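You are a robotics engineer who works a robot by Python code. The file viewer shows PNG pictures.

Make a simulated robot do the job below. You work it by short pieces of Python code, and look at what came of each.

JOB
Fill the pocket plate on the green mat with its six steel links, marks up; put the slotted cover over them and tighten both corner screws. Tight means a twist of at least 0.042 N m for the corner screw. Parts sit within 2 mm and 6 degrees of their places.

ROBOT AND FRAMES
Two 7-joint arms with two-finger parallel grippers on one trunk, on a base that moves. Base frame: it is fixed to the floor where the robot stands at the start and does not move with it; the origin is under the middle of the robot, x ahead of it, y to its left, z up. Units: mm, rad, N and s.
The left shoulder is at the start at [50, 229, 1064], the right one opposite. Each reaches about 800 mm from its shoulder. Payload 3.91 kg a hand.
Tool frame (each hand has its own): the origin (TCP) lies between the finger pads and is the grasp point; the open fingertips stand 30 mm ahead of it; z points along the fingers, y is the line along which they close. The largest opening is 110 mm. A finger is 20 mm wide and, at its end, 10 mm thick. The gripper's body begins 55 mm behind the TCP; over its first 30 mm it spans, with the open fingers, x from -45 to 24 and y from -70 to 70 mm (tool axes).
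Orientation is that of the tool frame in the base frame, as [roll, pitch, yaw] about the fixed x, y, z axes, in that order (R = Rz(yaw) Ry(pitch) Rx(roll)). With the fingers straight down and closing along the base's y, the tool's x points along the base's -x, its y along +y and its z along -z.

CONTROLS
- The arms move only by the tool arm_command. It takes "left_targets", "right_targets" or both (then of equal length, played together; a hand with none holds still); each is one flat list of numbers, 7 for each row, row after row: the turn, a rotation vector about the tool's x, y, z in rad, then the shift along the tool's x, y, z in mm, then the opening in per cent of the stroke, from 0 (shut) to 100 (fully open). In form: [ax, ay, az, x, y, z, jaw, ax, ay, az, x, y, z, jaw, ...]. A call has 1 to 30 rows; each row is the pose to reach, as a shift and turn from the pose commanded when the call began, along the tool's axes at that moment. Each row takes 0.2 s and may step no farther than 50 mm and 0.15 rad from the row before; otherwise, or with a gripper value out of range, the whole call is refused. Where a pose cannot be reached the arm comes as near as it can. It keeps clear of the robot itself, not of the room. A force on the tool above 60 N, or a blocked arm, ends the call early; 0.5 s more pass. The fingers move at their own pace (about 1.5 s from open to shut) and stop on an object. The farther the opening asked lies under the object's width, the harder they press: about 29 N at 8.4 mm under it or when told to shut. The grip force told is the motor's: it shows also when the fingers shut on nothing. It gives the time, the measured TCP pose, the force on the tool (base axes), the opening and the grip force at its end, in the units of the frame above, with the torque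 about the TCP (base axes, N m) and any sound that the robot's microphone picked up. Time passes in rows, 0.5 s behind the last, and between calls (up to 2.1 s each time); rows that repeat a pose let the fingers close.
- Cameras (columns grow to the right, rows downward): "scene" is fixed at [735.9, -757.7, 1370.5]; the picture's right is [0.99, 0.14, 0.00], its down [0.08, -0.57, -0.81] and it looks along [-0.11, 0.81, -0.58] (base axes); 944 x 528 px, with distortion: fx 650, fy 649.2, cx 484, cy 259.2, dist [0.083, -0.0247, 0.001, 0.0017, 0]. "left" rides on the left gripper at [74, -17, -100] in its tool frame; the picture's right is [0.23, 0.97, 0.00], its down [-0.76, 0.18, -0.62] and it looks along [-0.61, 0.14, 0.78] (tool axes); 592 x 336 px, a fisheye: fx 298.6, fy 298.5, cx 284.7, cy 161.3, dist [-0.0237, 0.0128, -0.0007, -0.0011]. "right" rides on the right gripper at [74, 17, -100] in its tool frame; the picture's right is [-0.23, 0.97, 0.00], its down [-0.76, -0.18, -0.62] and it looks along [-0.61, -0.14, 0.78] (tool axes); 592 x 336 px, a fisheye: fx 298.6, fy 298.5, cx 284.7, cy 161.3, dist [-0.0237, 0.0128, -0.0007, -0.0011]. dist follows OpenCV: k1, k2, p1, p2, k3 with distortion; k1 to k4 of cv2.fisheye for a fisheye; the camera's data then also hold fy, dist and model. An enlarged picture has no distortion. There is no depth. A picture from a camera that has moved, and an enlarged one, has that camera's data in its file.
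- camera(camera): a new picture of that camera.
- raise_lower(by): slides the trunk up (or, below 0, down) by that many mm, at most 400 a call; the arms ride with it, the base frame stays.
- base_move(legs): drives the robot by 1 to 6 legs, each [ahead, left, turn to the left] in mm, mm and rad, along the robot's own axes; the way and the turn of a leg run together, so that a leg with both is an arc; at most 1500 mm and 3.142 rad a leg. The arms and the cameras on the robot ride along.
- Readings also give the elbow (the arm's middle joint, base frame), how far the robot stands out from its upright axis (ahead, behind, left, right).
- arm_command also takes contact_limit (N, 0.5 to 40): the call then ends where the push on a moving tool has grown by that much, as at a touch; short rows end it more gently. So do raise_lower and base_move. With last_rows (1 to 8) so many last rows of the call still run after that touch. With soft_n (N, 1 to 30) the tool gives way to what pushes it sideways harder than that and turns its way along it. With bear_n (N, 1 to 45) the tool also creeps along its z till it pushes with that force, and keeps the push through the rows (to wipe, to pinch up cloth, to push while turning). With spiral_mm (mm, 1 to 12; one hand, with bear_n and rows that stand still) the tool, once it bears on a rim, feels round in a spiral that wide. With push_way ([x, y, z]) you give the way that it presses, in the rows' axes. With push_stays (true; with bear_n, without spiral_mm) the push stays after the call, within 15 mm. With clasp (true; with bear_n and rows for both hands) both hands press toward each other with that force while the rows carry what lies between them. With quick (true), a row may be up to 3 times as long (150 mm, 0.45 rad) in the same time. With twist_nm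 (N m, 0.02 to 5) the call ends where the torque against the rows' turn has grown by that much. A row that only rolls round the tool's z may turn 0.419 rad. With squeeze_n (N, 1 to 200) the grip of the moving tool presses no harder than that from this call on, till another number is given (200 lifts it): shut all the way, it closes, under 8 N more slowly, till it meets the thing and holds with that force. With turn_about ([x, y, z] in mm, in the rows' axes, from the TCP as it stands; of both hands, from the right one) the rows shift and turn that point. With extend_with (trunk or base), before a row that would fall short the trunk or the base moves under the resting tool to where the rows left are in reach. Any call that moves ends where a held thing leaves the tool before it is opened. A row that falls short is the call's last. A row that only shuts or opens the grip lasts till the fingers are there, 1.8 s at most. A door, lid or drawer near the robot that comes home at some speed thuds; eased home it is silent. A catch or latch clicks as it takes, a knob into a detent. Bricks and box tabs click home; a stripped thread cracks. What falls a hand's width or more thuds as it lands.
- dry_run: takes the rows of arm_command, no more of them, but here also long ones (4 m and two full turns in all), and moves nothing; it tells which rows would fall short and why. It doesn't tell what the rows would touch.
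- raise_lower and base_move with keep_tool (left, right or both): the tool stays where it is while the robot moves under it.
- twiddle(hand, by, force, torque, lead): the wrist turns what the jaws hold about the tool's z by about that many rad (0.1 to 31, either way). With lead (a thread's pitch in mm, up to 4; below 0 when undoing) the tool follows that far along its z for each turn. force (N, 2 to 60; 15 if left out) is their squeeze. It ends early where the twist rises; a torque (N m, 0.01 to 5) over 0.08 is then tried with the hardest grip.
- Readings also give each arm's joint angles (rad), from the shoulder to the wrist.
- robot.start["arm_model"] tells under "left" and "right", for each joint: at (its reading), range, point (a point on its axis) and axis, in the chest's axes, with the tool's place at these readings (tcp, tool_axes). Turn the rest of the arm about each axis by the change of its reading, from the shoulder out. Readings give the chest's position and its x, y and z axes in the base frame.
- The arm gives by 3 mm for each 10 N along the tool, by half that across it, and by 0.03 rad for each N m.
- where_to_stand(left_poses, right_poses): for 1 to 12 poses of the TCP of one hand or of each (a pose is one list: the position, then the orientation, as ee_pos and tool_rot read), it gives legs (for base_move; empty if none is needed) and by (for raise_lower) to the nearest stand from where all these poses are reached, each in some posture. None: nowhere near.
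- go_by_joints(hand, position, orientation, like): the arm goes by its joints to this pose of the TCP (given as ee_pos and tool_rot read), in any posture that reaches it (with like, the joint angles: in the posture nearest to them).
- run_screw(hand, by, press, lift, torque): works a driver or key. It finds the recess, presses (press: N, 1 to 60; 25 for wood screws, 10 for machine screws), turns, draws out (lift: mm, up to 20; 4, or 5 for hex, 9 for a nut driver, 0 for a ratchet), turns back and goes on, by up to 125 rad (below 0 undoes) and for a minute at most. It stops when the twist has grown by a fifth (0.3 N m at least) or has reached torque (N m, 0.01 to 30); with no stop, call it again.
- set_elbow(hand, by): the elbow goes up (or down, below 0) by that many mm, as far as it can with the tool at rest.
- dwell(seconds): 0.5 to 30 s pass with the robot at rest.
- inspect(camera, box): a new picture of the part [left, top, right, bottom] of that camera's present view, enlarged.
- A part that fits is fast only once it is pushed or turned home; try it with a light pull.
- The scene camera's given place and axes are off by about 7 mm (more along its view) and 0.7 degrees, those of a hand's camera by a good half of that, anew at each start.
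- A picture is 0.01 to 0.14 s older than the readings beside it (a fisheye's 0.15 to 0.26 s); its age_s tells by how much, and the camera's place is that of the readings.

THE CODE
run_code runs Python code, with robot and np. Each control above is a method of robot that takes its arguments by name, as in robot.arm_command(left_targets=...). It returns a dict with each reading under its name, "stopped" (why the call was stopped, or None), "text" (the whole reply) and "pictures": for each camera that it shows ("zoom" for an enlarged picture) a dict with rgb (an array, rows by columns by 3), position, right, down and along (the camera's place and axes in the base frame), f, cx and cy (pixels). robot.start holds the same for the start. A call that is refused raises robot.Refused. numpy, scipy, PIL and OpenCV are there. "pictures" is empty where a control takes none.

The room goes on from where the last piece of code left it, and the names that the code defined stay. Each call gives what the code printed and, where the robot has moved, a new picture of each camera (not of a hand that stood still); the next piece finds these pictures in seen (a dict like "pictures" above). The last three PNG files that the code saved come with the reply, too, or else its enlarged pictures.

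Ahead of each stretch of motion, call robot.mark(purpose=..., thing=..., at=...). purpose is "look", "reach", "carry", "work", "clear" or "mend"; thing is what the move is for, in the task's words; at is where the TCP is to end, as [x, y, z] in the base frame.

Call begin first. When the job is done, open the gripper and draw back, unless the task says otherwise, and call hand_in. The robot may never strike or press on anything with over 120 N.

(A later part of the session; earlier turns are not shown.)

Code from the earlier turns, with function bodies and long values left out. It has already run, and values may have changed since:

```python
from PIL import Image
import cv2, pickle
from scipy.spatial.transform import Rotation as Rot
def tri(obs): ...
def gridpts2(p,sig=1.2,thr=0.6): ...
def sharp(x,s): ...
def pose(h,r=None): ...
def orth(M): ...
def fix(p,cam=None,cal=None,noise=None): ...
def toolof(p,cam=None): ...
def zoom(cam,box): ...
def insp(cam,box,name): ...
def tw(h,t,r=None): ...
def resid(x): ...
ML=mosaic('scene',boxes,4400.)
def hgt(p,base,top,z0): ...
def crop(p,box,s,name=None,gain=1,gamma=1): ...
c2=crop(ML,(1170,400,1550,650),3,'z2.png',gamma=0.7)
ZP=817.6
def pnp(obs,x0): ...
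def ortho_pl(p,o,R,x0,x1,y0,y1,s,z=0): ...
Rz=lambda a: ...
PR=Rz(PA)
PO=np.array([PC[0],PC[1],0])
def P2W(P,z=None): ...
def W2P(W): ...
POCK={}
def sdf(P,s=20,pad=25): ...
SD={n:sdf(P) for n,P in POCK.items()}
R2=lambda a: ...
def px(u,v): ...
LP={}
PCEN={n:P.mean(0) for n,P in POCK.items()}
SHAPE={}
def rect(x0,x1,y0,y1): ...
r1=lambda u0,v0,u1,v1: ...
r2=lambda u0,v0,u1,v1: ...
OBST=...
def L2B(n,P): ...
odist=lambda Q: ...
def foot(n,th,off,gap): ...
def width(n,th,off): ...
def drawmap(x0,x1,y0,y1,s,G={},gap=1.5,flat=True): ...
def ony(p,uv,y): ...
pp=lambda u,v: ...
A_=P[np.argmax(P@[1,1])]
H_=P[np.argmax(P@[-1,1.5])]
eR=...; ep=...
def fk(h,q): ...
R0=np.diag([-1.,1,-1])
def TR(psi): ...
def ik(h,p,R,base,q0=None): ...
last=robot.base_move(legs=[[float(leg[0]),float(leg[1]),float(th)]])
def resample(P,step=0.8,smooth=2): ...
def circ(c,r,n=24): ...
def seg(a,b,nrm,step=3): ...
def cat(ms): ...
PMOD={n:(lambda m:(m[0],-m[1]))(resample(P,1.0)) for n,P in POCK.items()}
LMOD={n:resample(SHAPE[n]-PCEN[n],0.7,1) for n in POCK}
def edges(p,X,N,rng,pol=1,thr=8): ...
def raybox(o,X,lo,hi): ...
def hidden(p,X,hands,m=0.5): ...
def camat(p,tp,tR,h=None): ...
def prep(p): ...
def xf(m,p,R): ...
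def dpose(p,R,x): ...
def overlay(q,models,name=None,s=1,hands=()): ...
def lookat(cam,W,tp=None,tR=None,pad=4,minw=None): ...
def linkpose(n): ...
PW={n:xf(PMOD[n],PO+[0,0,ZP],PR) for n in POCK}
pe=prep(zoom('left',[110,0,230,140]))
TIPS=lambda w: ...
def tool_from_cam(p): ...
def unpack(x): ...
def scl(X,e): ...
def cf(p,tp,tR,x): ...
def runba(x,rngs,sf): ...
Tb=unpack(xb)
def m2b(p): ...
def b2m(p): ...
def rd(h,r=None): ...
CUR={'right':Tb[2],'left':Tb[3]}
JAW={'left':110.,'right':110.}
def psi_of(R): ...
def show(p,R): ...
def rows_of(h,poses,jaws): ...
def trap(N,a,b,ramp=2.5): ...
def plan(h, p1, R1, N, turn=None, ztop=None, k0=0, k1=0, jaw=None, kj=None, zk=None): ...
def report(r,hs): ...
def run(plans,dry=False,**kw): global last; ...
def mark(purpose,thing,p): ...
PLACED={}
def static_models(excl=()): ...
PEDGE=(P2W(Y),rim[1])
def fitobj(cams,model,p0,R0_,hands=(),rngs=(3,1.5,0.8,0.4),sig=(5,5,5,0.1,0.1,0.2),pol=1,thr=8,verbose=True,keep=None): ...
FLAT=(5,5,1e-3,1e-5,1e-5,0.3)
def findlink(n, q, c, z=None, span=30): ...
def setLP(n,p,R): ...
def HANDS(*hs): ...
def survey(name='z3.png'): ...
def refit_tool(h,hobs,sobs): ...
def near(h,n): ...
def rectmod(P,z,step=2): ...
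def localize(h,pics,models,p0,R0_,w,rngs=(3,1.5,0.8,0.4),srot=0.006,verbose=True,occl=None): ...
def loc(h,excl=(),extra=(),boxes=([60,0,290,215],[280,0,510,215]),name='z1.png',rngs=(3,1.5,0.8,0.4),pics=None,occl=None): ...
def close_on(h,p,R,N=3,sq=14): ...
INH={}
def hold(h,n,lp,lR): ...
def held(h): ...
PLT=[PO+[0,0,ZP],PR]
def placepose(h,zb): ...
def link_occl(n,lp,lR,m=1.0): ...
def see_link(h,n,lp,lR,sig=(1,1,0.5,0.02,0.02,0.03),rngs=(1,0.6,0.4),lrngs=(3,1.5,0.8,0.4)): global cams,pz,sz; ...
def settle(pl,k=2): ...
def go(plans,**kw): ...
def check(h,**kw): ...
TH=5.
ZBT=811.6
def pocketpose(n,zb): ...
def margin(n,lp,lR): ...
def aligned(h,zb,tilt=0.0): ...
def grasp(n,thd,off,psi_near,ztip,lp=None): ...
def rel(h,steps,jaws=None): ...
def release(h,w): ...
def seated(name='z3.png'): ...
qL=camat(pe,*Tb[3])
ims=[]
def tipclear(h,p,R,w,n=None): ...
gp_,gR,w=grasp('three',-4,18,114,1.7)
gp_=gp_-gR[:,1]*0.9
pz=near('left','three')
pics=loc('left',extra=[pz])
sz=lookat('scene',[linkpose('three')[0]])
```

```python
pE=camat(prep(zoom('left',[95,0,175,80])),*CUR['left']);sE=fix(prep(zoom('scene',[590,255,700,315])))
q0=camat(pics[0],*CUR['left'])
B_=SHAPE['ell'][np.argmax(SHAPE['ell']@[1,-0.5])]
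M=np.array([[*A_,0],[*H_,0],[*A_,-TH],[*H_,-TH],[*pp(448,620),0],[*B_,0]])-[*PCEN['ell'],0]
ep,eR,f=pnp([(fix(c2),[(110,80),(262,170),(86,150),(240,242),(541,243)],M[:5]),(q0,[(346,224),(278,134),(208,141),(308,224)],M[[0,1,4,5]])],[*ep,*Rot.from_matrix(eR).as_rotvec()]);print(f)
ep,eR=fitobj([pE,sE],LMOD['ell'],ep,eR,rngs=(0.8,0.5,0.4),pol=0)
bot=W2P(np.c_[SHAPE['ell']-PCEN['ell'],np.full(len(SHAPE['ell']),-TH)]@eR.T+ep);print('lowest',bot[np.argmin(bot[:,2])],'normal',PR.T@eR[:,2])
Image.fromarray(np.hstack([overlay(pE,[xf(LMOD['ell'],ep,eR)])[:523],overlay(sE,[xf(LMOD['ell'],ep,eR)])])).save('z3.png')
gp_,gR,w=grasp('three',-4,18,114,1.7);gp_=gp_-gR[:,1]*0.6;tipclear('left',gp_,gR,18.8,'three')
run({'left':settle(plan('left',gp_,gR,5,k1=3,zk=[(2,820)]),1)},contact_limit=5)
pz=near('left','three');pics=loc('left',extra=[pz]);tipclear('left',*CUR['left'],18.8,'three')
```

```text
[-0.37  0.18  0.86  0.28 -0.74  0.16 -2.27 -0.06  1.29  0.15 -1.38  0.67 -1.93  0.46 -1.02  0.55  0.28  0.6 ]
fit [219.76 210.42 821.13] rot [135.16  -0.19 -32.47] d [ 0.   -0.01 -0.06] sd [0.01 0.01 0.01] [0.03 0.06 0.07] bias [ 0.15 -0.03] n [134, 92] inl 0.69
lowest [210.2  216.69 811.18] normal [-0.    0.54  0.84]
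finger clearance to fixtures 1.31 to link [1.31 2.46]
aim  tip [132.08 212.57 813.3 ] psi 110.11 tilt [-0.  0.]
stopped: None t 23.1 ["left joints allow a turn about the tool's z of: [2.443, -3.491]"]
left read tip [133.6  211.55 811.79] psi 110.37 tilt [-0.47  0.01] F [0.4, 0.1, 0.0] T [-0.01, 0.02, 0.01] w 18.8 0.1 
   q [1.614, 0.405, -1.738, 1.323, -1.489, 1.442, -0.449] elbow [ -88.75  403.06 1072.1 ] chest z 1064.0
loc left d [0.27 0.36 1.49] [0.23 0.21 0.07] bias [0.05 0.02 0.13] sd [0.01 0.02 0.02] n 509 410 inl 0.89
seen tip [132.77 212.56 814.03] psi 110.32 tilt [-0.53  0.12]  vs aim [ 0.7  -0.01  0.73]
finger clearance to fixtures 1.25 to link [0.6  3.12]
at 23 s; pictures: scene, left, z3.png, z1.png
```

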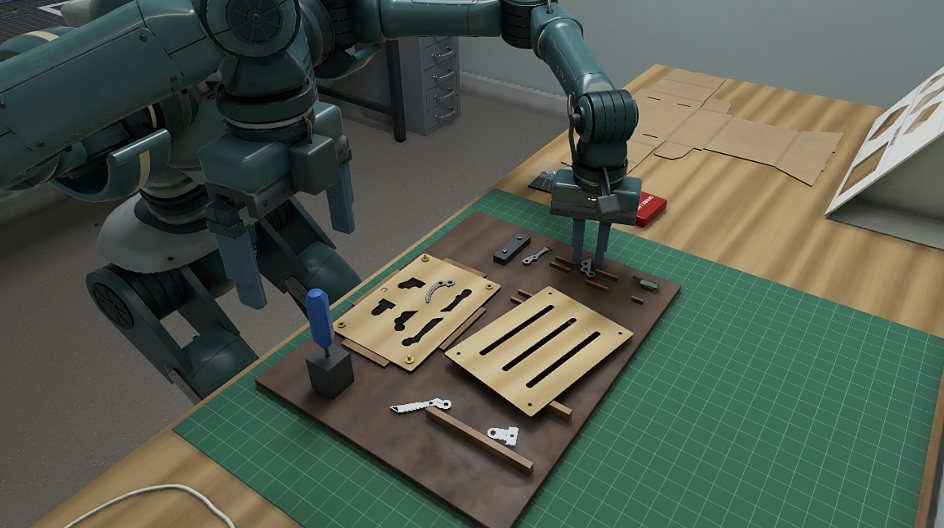

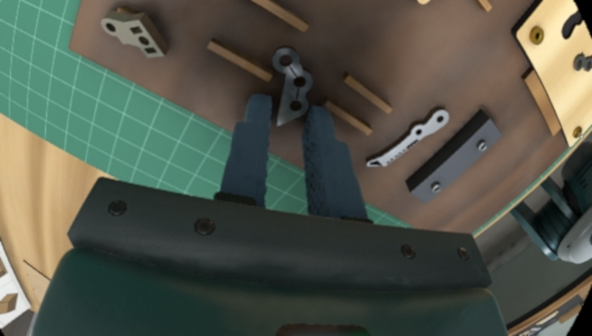

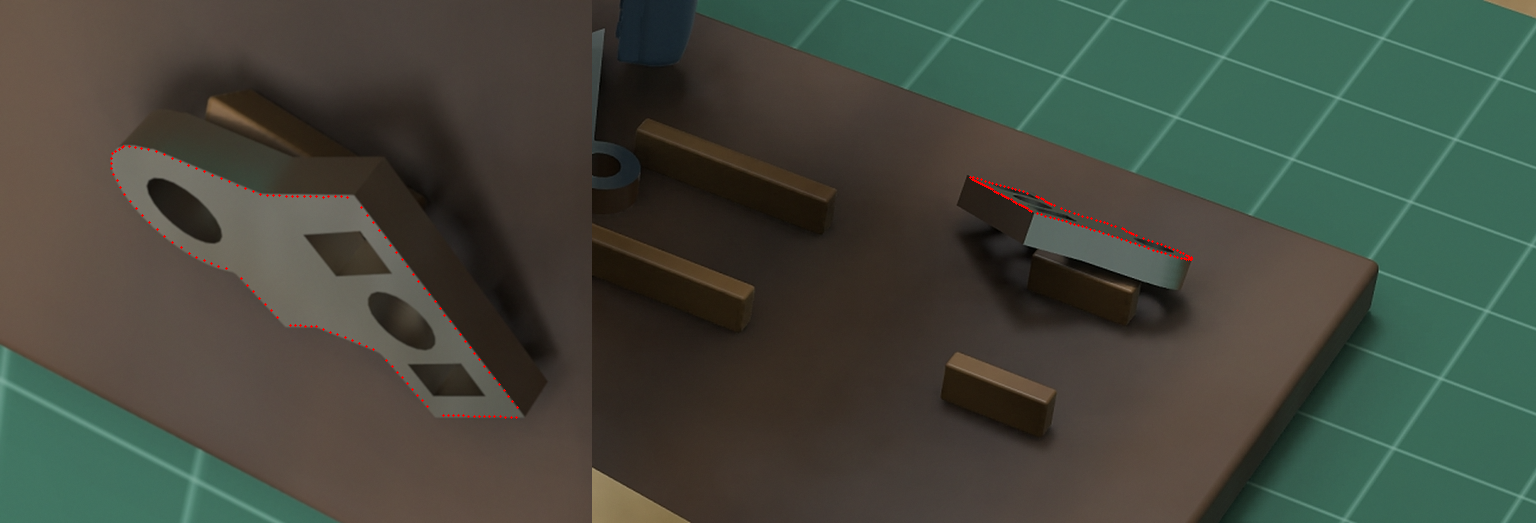

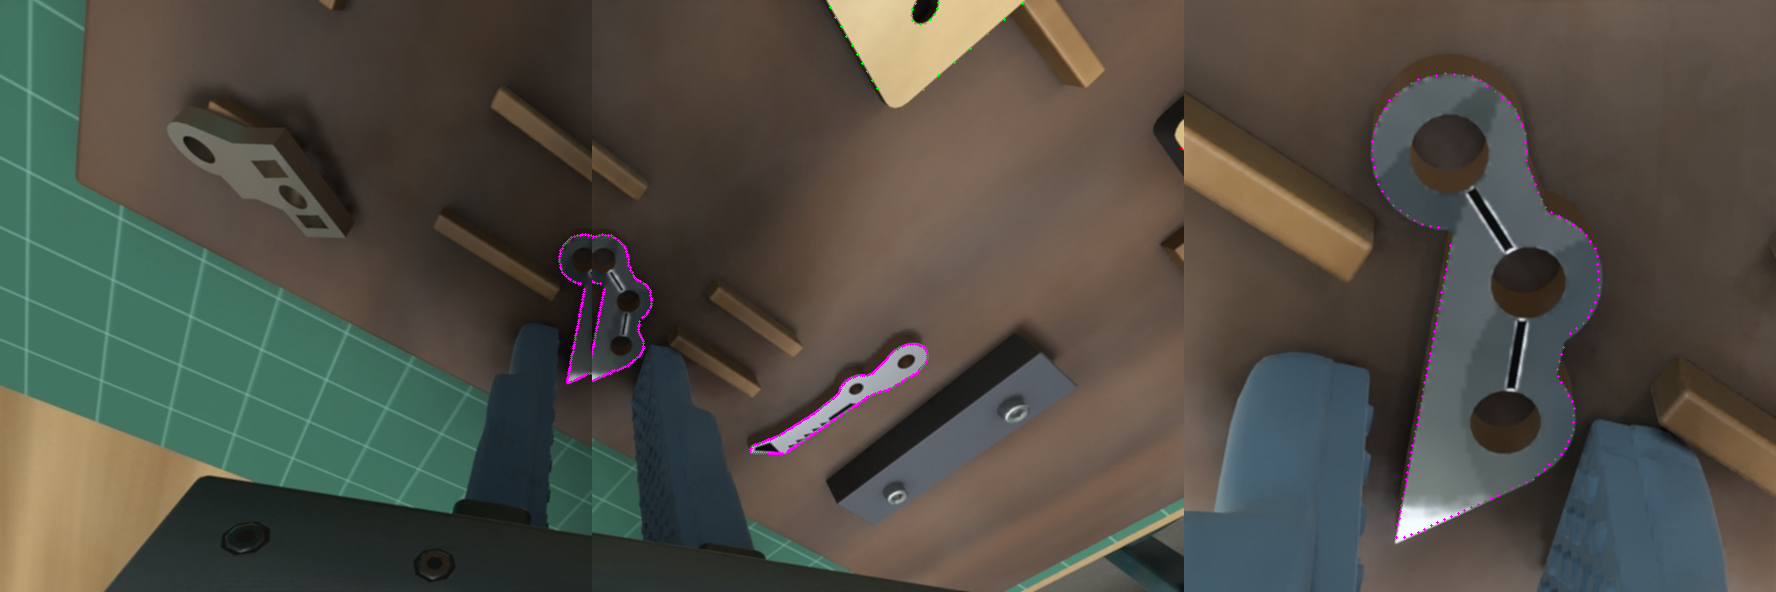

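```python
tp,tR=CUR['left'];Y=(xf(LMOD['three'],*linkpose('three'))[0]-tp)@tR;m=Y[:,0]<14;print('apex',Y[m][np.argsort(-Y[m][:,1])[:6]])
p1=tp+tR@[0.7,0,0.4]
run({'left':([(p1,tR)]*2,[JAW['left'],0])},squeeze_n=16)
lp,lR=see_link('left','three',*linkpose('three'),sig=(2,2,0.5,0.02,0.02,0.1),rngs=(3,2,1,0.6,0.4))
hold('left','three',lp,lR);print(INH['left'][1],Rot.from_matrix(R0@INH['left'][2]).as_euler('zyx',degrees=True))
```

```text
apex [[ 9.5   8.19 27.45]
 [ 8.93  8.18 27.45]
 [ 8.23  8.09 27.46]
 [10.18  8.02 27.44]
 [ 7.54  8.01 27.46]
 [ 6.86  7.83 27.46]]
aim  tip [133.01 211.91 813.63] psi 110.32 tilt [-0.53  0.12]
stopped: None t 24.0 ["left joints allow a turn about the tool's z of: [2.443, -3.491]"]
left read tip [133.67 210.25 813.19] psi 110.37 tilt [-0.47  0.01] F [0.0, -0.3, -0.2] T [0.02, 0.0, 0.01] w 12.9 14.2 
   q [1.614, 0.401, -1.738, 1.323, -1.489, 1.442, -0.445] elbow [ -89.02  402.93 1072.6 ] chest z 1064.0
loc left d [-0.59  0.96 -0.3 ] [ 0.01 -0.06 -0.05] bias [0.05 0.03 0.15] sd [0.04 0.03 0.03] n 206 407 inl 0.90
seen tip [132.41 211.71 813.11] psi 110.29 tilt [-0.45  0.1 ]  vs aim [-0.6  -0.2  -0.52]
fit [141.93 198.18 816.12] rot [23.81  0.08 -0.18] d [ 0.54  0.62 -0.48] sd [0.01 0.03 0.03] [0.08 0.16 0.08] bias [0.08 0.06] n [112, 117] inl 0.93
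[15.97 -4.22 26.89] [-86.48   0.39  -0.25]
at 24 s; pictures: scene, left, z1.png, z2.png
```

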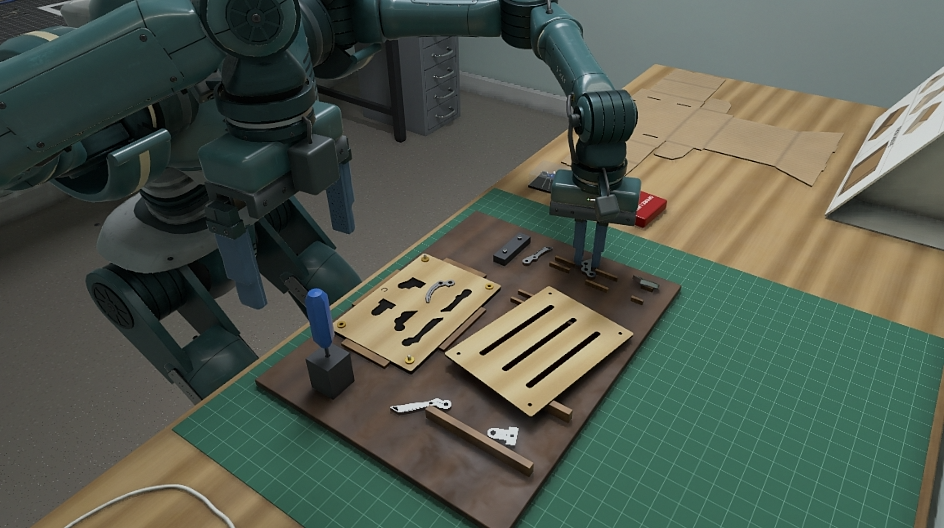

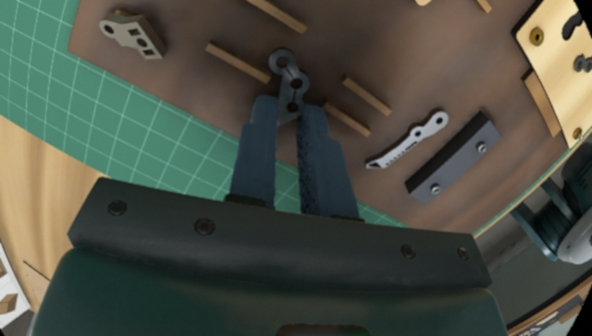

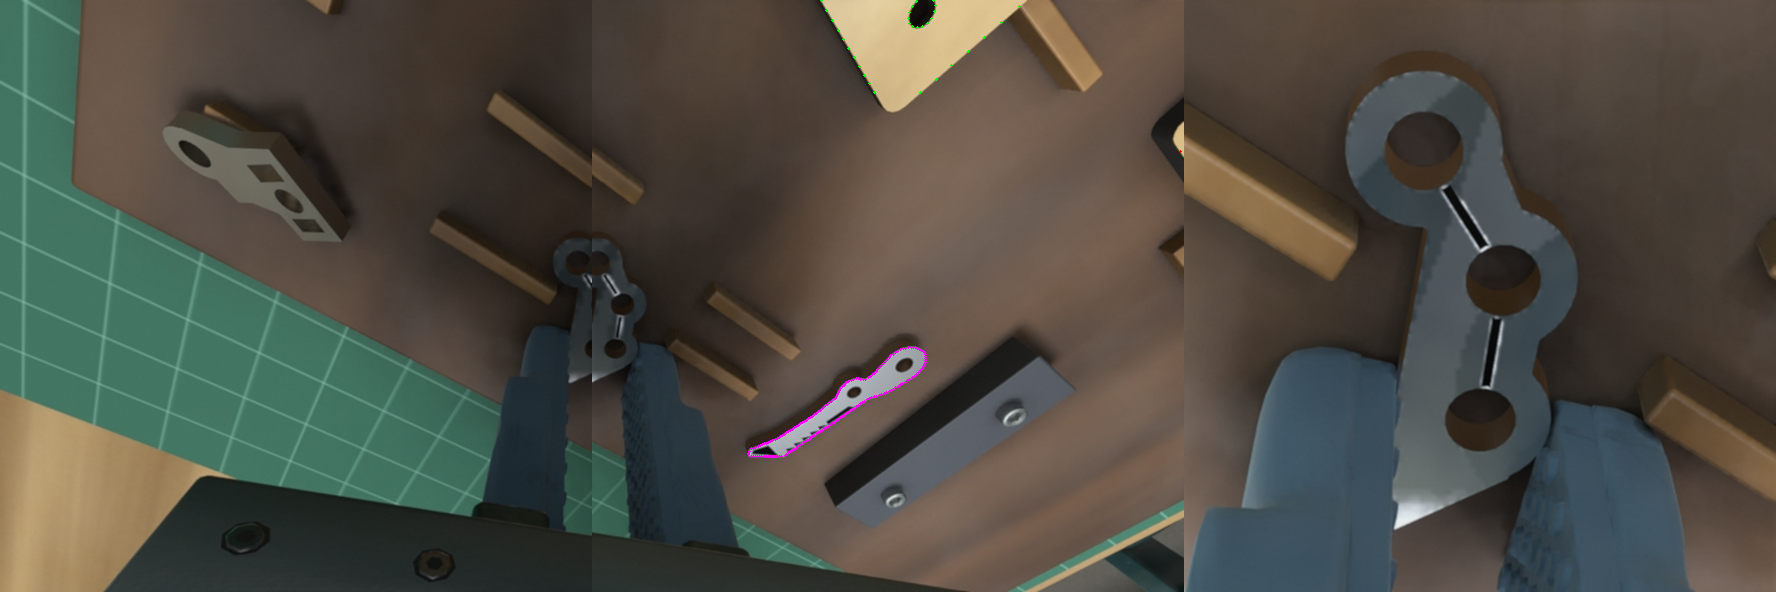

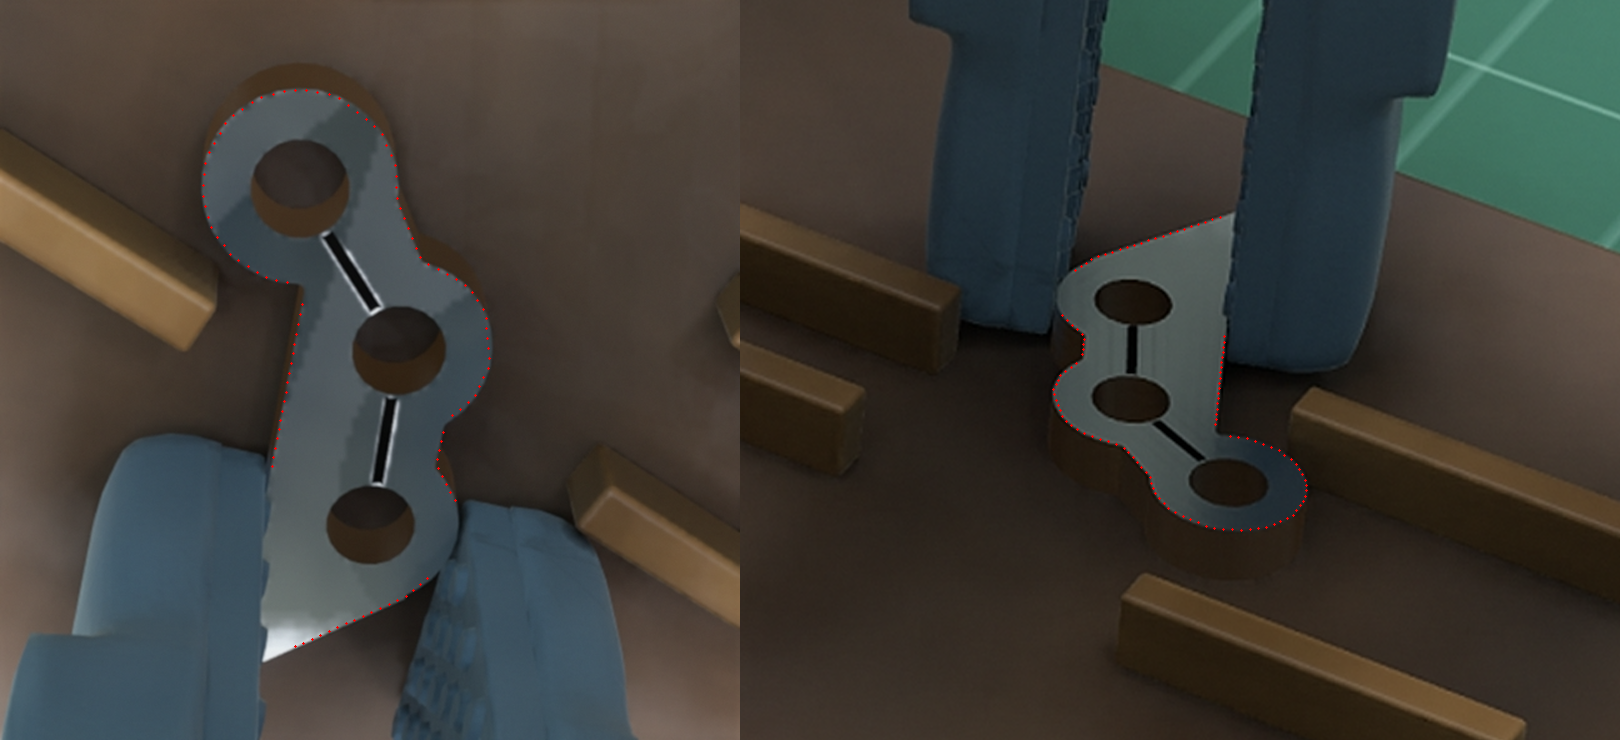

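```python
mark('carry','steel link (three holes)',placepose('left',-1.6)[0])
run({'left':rel('left',[[0,0,2],[0,0,6],[0,0,10],[0,0,12]])})
def inhand(h):
    n,a,B=INH[h];I=(np.zeros(3),np.eye(3));p=lookat(h,xf(LMOD[n],a,B)[0],*I,pad=10);q=camat(p,*CUR[h])
    lp,lR=fitobj([q],LMOD[n],*held(h),HANDS(h),rngs=(1,0.6,0.4),sig=(0.5,0.5,0.3,0.03,0.03,0.03),pol=0,verbose=False)
    tp,tR=CUR[h];print('in hand',tR.T@(lp-tp),Rot.from_matrix(R0@tR.T@lR).as_euler('zyx',degrees=True));overlay(q,[xf(LMOD[n],*held(h))],'z2.png',hands=HANDS(h))
inhand('left')
```

```text
aim  tip [132.41 211.71 825.11] psi 110.29 tilt [-0.45  0.1 ]
stopped: None t 25.1 ["left joints allow a turn about the tool's z of: [2.443, -3.491]"]
left read tip [133.85 213.12 824.51] psi 110.37 tilt [-0.47  0.01] F [-0.4, -0.4, 0.7] T [-0.03, 0.01, -0.01] w 12.9 14.0 
   q [1.634, 0.405, -1.728, 1.323, -1.478, 1.463, -0.45] elbow [ -92.28  403.24 1075.1 ] chest z 1064.0
in hand [16.06 -4.22 26.62] [-86.44   0.54   0.32]
at 25 s; pictures: scene, left, z2.png
```

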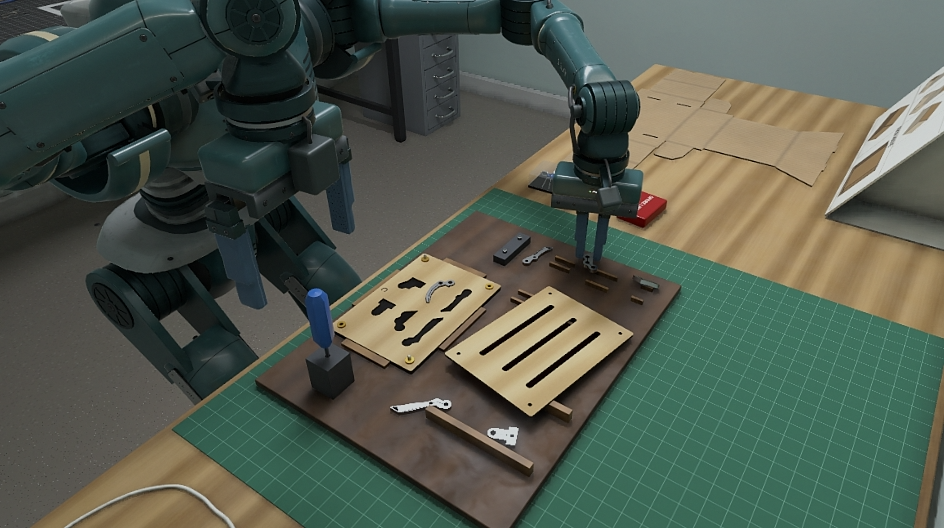

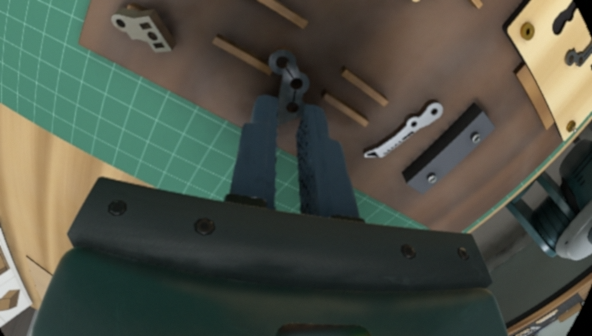

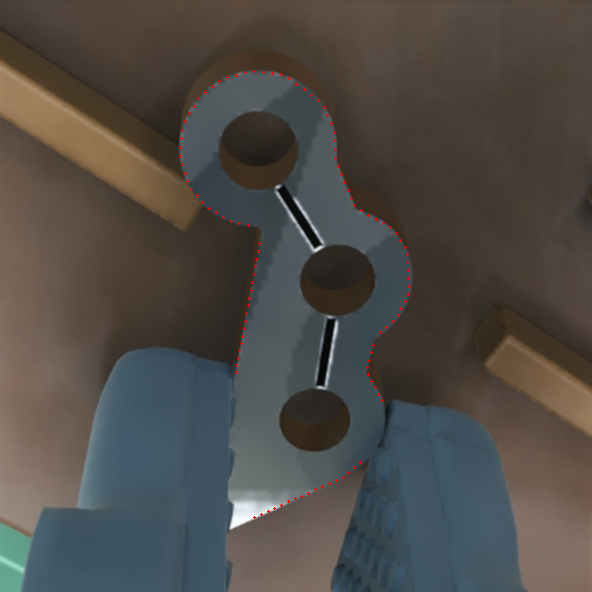

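```python
p1,R1=placepose('left',4);print(show(p1,R1))
go({'left':settle(plan('left',p1,R1,14,k0=0,k1=2,zk=[(3,848),(9,846)]))})
check('left')
```

```text
tip [ -0.8  -14.6  823.62] psi 86.48 tilt [-0.22  0.41]
aim  tip [ -0.8  -14.6  823.62] psi 86.48 tilt [-0.22  0.41]
stopped: None t 28.4 ["left joints allow a turn about the tool's z of: [2.793, -3.142]"]
left read tip [  1.71 -17.36 824.11] psi 86.65 tilt [-0.01  0.35] F [0.5, 0.1, 0.1] T [0.01, -0.02, -0.01] w 12.9 14.3 
   q [1.634, -0.028, -1.695, 1.564, -1.508, 1.452, -0.187] elbow [ -52.79  275.79 1079.1 ] chest z 1064.0
loc left d [ 1.57  0.82 -0.67] [-0.06  0.07  0.09] bias [0.07 0.07 0.05] sd [0.01 0.02 0.02] n 612 33 inl 0.85
seen tip [  1.49 -14.6  823.19] psi 86.66 tilt [-0.15  0.29]  vs aim [ 2.29 -0.   -0.43]
fit [  4.83 -31.27 827.21] rot [-0.02 -0.13 -0.14] d [ 0.06 -0.46  1.  ] sd [0.02 0.03 0.04] [0.1  0.28 0.1 ] bias [0.03 0.04] n [102, 74] inl 0.90
three offset [ 2.4  -0.45] yaw -0.02 min gap -1.86 bottom over plate 4.56..4.67
at 28 s; pictures: scene, left, z1.png, z2.png
```

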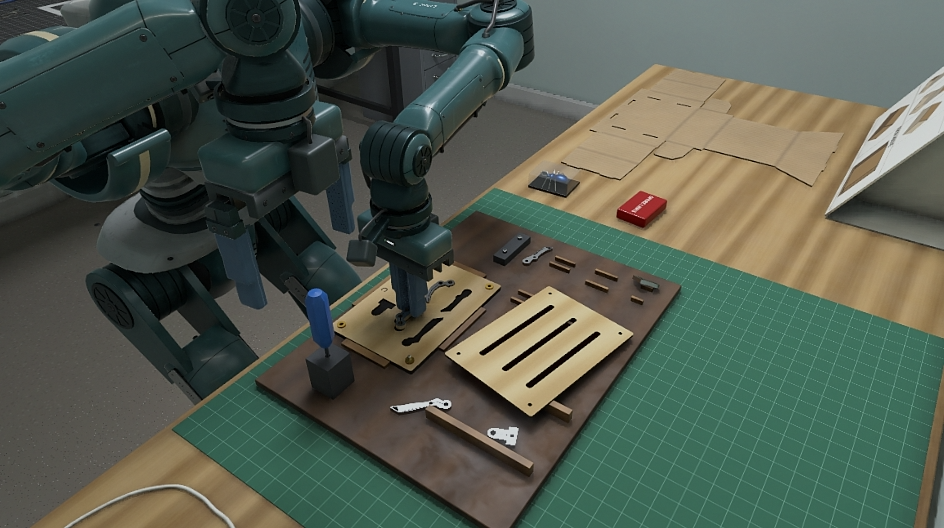

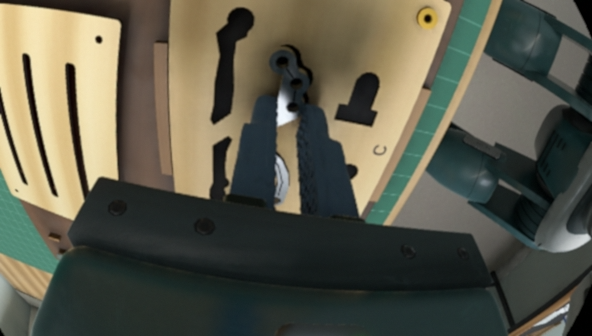

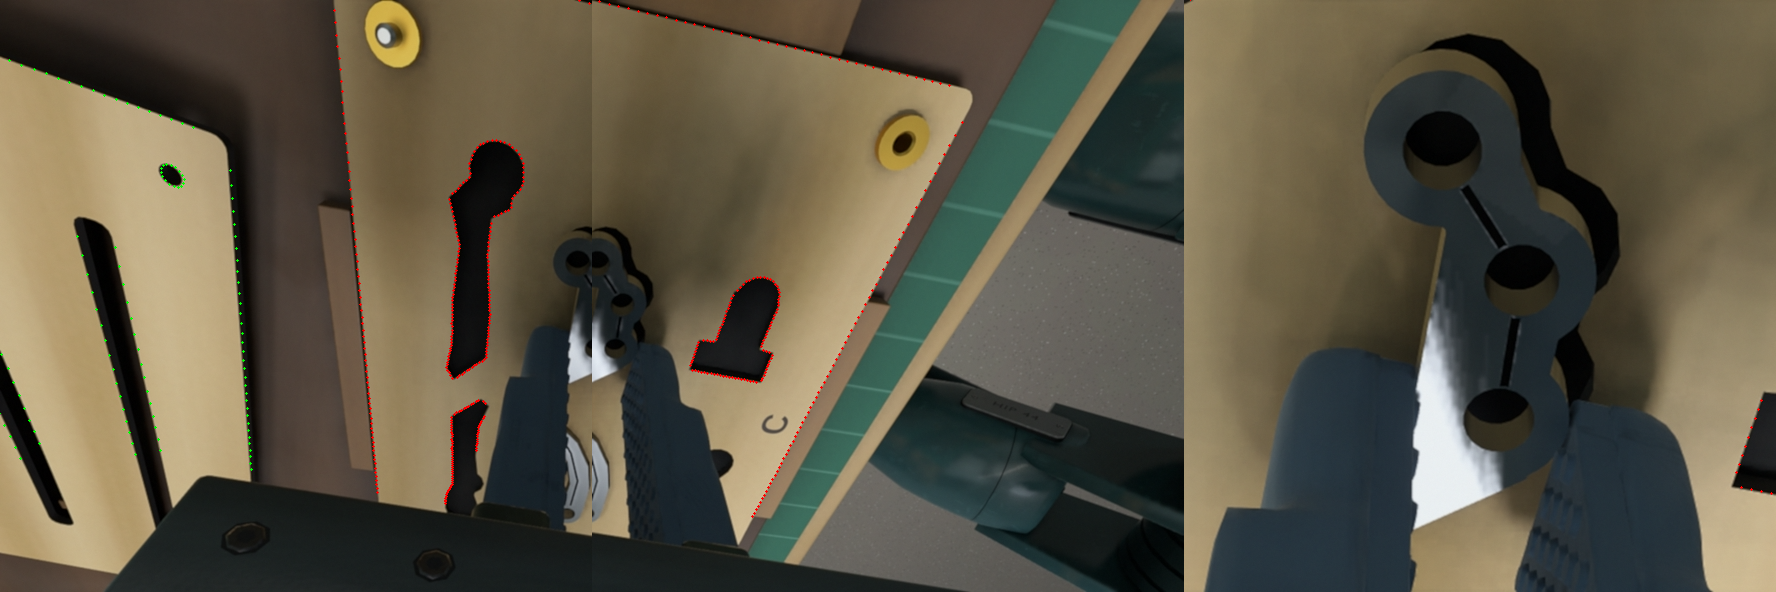

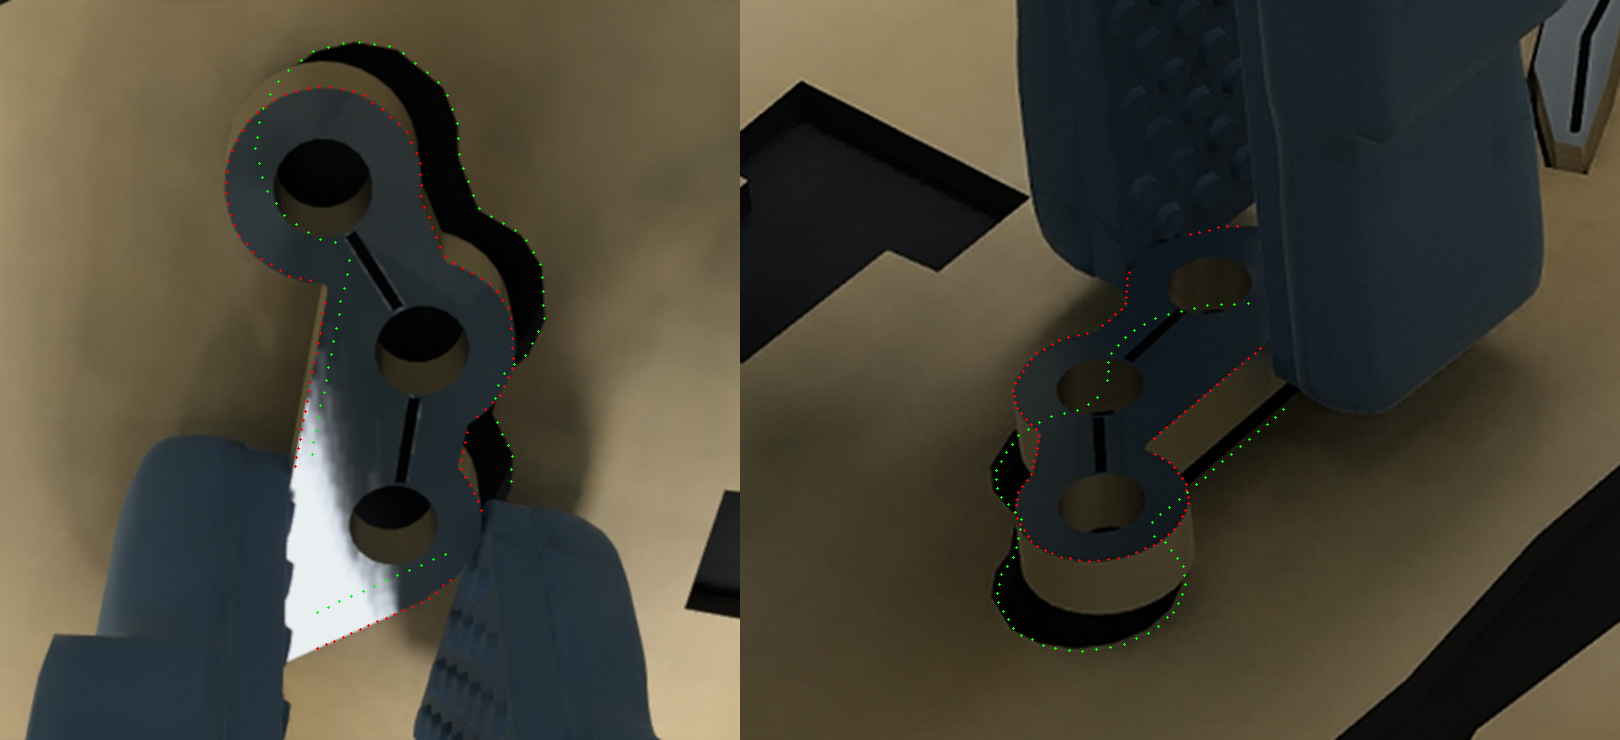

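```python
PEDGE0=(W2P(PEDGE[0])-[0,0,ZP],PEDGE[1]@PR)
def refit_plate(excl=(),verbose=True):
    global PEDGE,qP
    qP=fix(prep(zoom('scene',[328,248,508,376])))
    p,R=fitobj([qP],cat([PMOD[n] for n in POCK if n not in PLACED and n not in excl]+[PEDGE0]),*PLT,HANDS('left','right'),sig=FLAT,rngs=(1.5,0.8,0.4),thr=20,verbose=False)
    p=p+PR@[0.1,0,0]
    PLT[:]=[p,R];PEDGE=xf(PEDGE0,p,R)
    for n in POCK: PW[n]=xf(PMOD[n],p,R)
    if verbose: print('plate',W2P(p)[:2],'yaw %.2f'%Rot.from_matrix(PR.T@R).as_euler('zyx',degrees=True)[0])
def check(h,**kw):
    n=INH[h][0];refit_plate([n]);lp,lR=see_link(h,n,*held(h),**kw);hold(h,n,lp,lR);return margin(n,lp,lR)
check('left');print(INH['left'][1])
```

```text
plate [-0.54  0.  ] yaw 0.04
loc left d [-0.09  1.51 -0.34] [-0.01 -0.11  0.01] bias [0.07 0.06 0.05] sd [0.01 0.02 0.02] n 613 29 inl 0.98
seen tip [  0.91 -14.64 823.31] psi 86.66 tilt [0.02 0.35]  vs aim [-0.58 -0.04  0.12]
fit [  4.18 -30.87 826.47] rot [ 0.22  0.22 -0.33] d [-0.07  0.44 -0.84] sd [0.02 0.03 0.04] [0.11 0.26 0.11] bias [0.07 0.02] n [99, 75] inl 0.82
three offset [ 2.23 -0.08] yaw 0.18 min gap -1.73 bottom over plate 3.73..3.98
[15.99 -4.2  26.73]
at 28 s; pictures: z1.png, z2.png
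```

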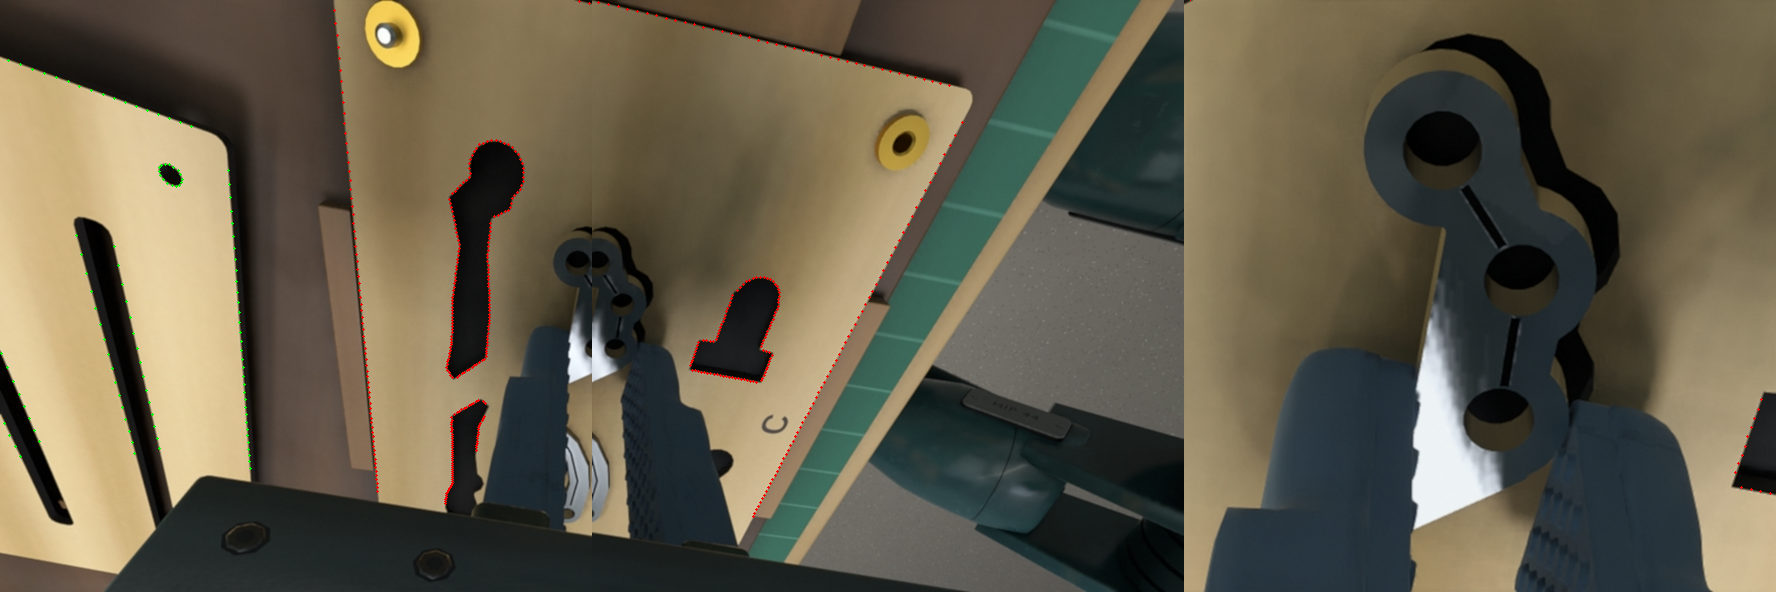

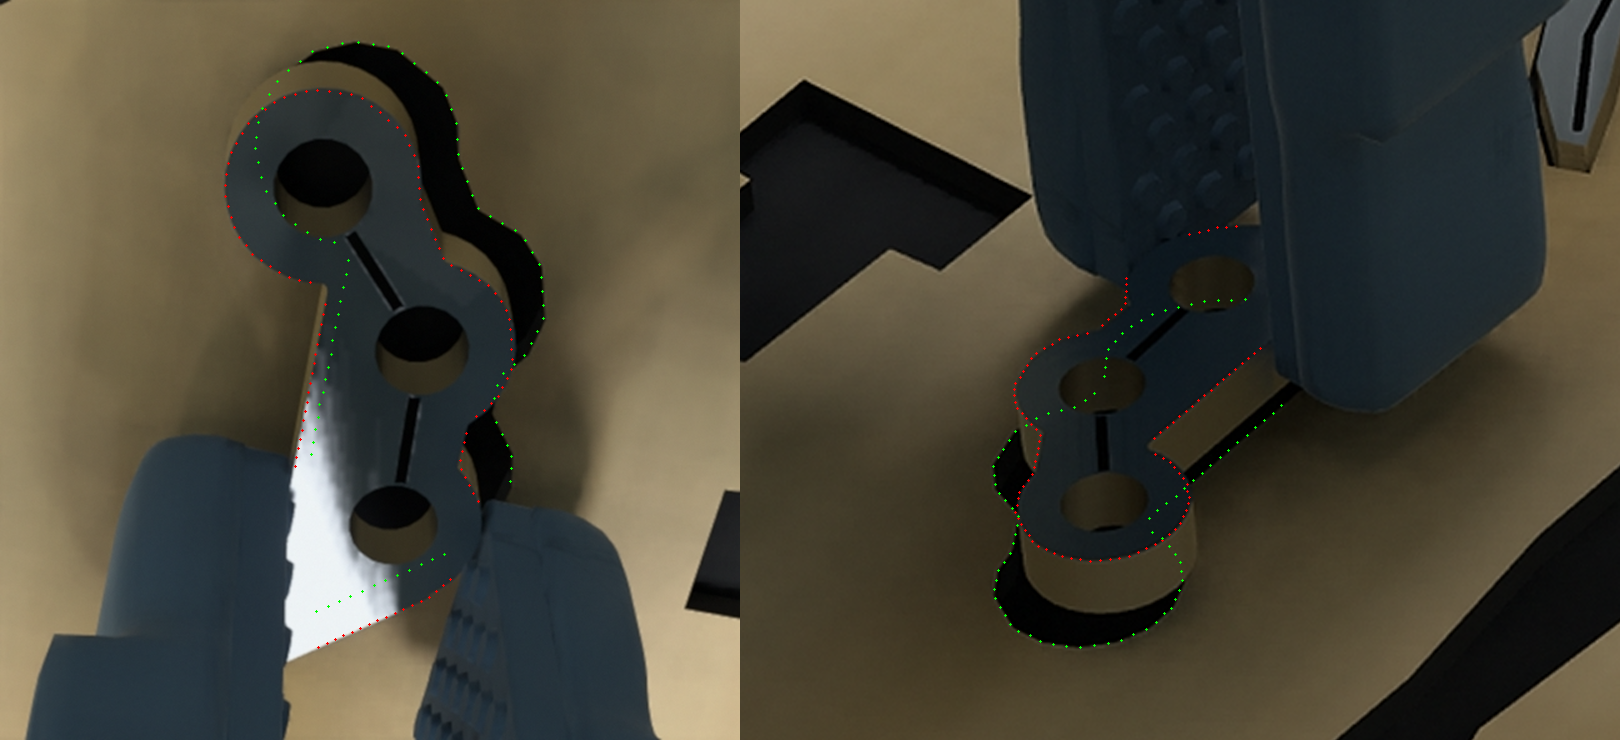

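```python
run({'left':settle(plan('left',*aligned('left',0.6),2))})
g=check('left')
```

```text
aim  tip [ -1.27 -14.56 820.03] psi 86.48 tilt [0.02 0.35]
stopped: None t 29.3 ["left joints allow a turn about the tool's z of: [2.793, -3.142]"]
left read tip [ -1.27 -15.68 820.3 ] psi 86.20 tilt [0.06 0.4 ] F [0.4, -0.1, -0.1] T [0.01, -0.04, -0.01] w 12.9 13.4 
   q [1.63, -0.026, -1.698, 1.571, -1.513, 1.449, -0.188] elbow [ -57.45  275.09 1079.  ] chest z 1064.0
plate [-0.54  0.01] yaw 0.05
loc left d [0.67 0.9  1.52] [-0.07  0.04 -0.15] bias [0.06 0.06 0.05] sd [0.01 0.02 0.02] n 617 30 inl 0.96
seen tip [ -1.06 -14.06 821.69] psi 86.19 tilt [0.04 0.29]  vs aim [0.21 0.5  1.65]
fit [  1.97 -29.89 823.77] rot [-0.5  -0.11  0.78] d [-0.1   0.41 -1.1 ] sd [0.02 0.03 0.05] [0.12 0.36 0.11] bias [0.1  0.05] n [90, 60] inl 0.91
three offset [0.05 0.99] yaw -0.54 min gap -0.40 bottom over plate 0.90..1.49
at 29 s; pictures: scene, z1.png, z2.png
```

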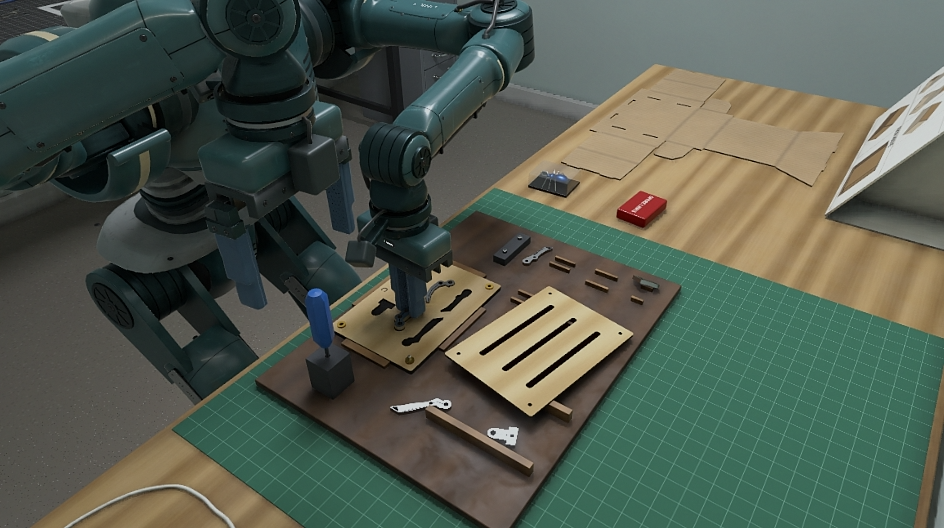

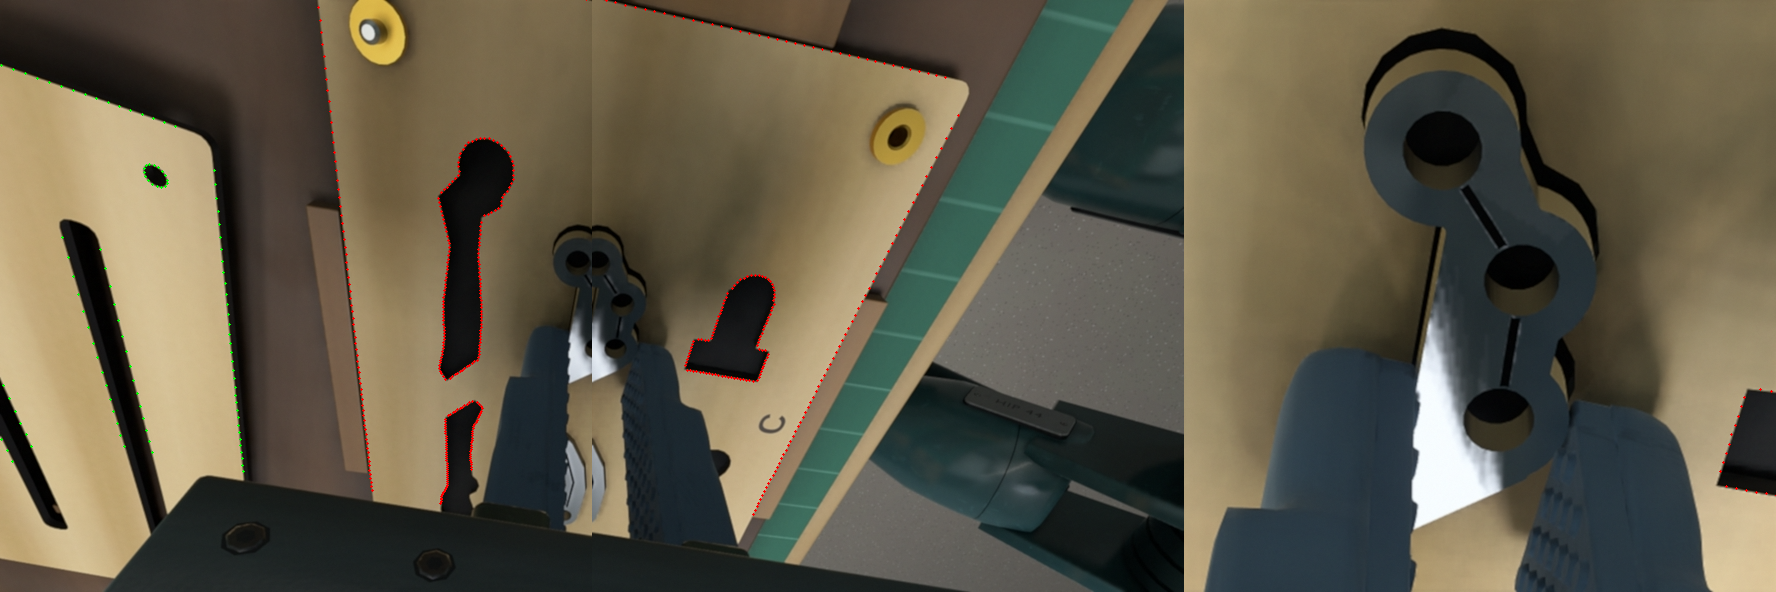

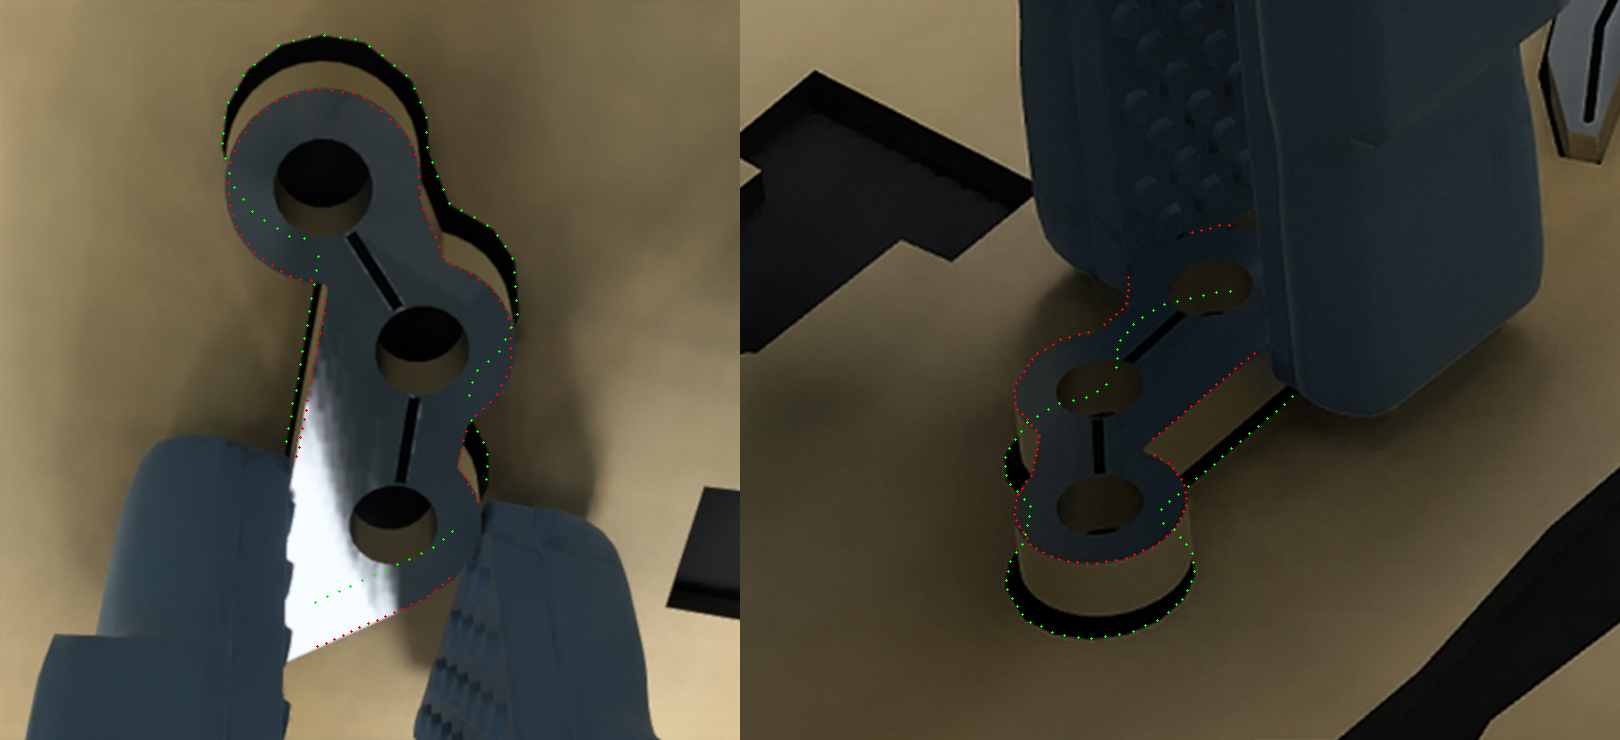

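```python
def rest(s=0.6,hs=()):
    global last
    last=robot.dwell(seconds=s)
    for h in hs: print(h,'F',last[h+'_contact_force'],'T',last[h+'_ft_torque'],'w',last[h+'_grip_width'],'t',last['time_s'])
INH['left']=('three',np.array([15.99,-4.2,26.73]),R0@Rot.from_euler('zyx',[-86.45,0.45,0],degrees=True).as_matrix())
rest(0.5,['left']);g=check('left');print(INH['left'][1])
```

```text
left F [0.6, -0.6, 0.1] T [0.02, 0.01, -0.02] w 12.9 t 29.8
plate [-0.54  0.01] yaw 0.04
loc left d [ 0.78  0.53 -0.11] [-0.02  0.03  0.01] bias [0.06 0.06 0.05] sd [0.01 0.02 0.02] n 612 32 inl 0.98
seen tip [ -0.75 -14.09 820.93] psi 86.20 tilt [0.03 0.32]  vs aim [ 0.31 -0.03 -0.76]
fit [  2.4  -30.52 824.33] rot [-0.51 -0.26  0.26] d [ 0.02 -0.18  0.22] sd [0.02 0.03 0.05] [0.12 0.33 0.1 ] bias [0.05 0.04] n [91, 60] inl 0.93
three offset [0.5  0.32] yaw -0.55 min gap -0.16 bottom over plate 1.65..1.85
[16.17 -4.23 26.5 ]
at 30 s; pictures: scene, z1.png, z2.png
```

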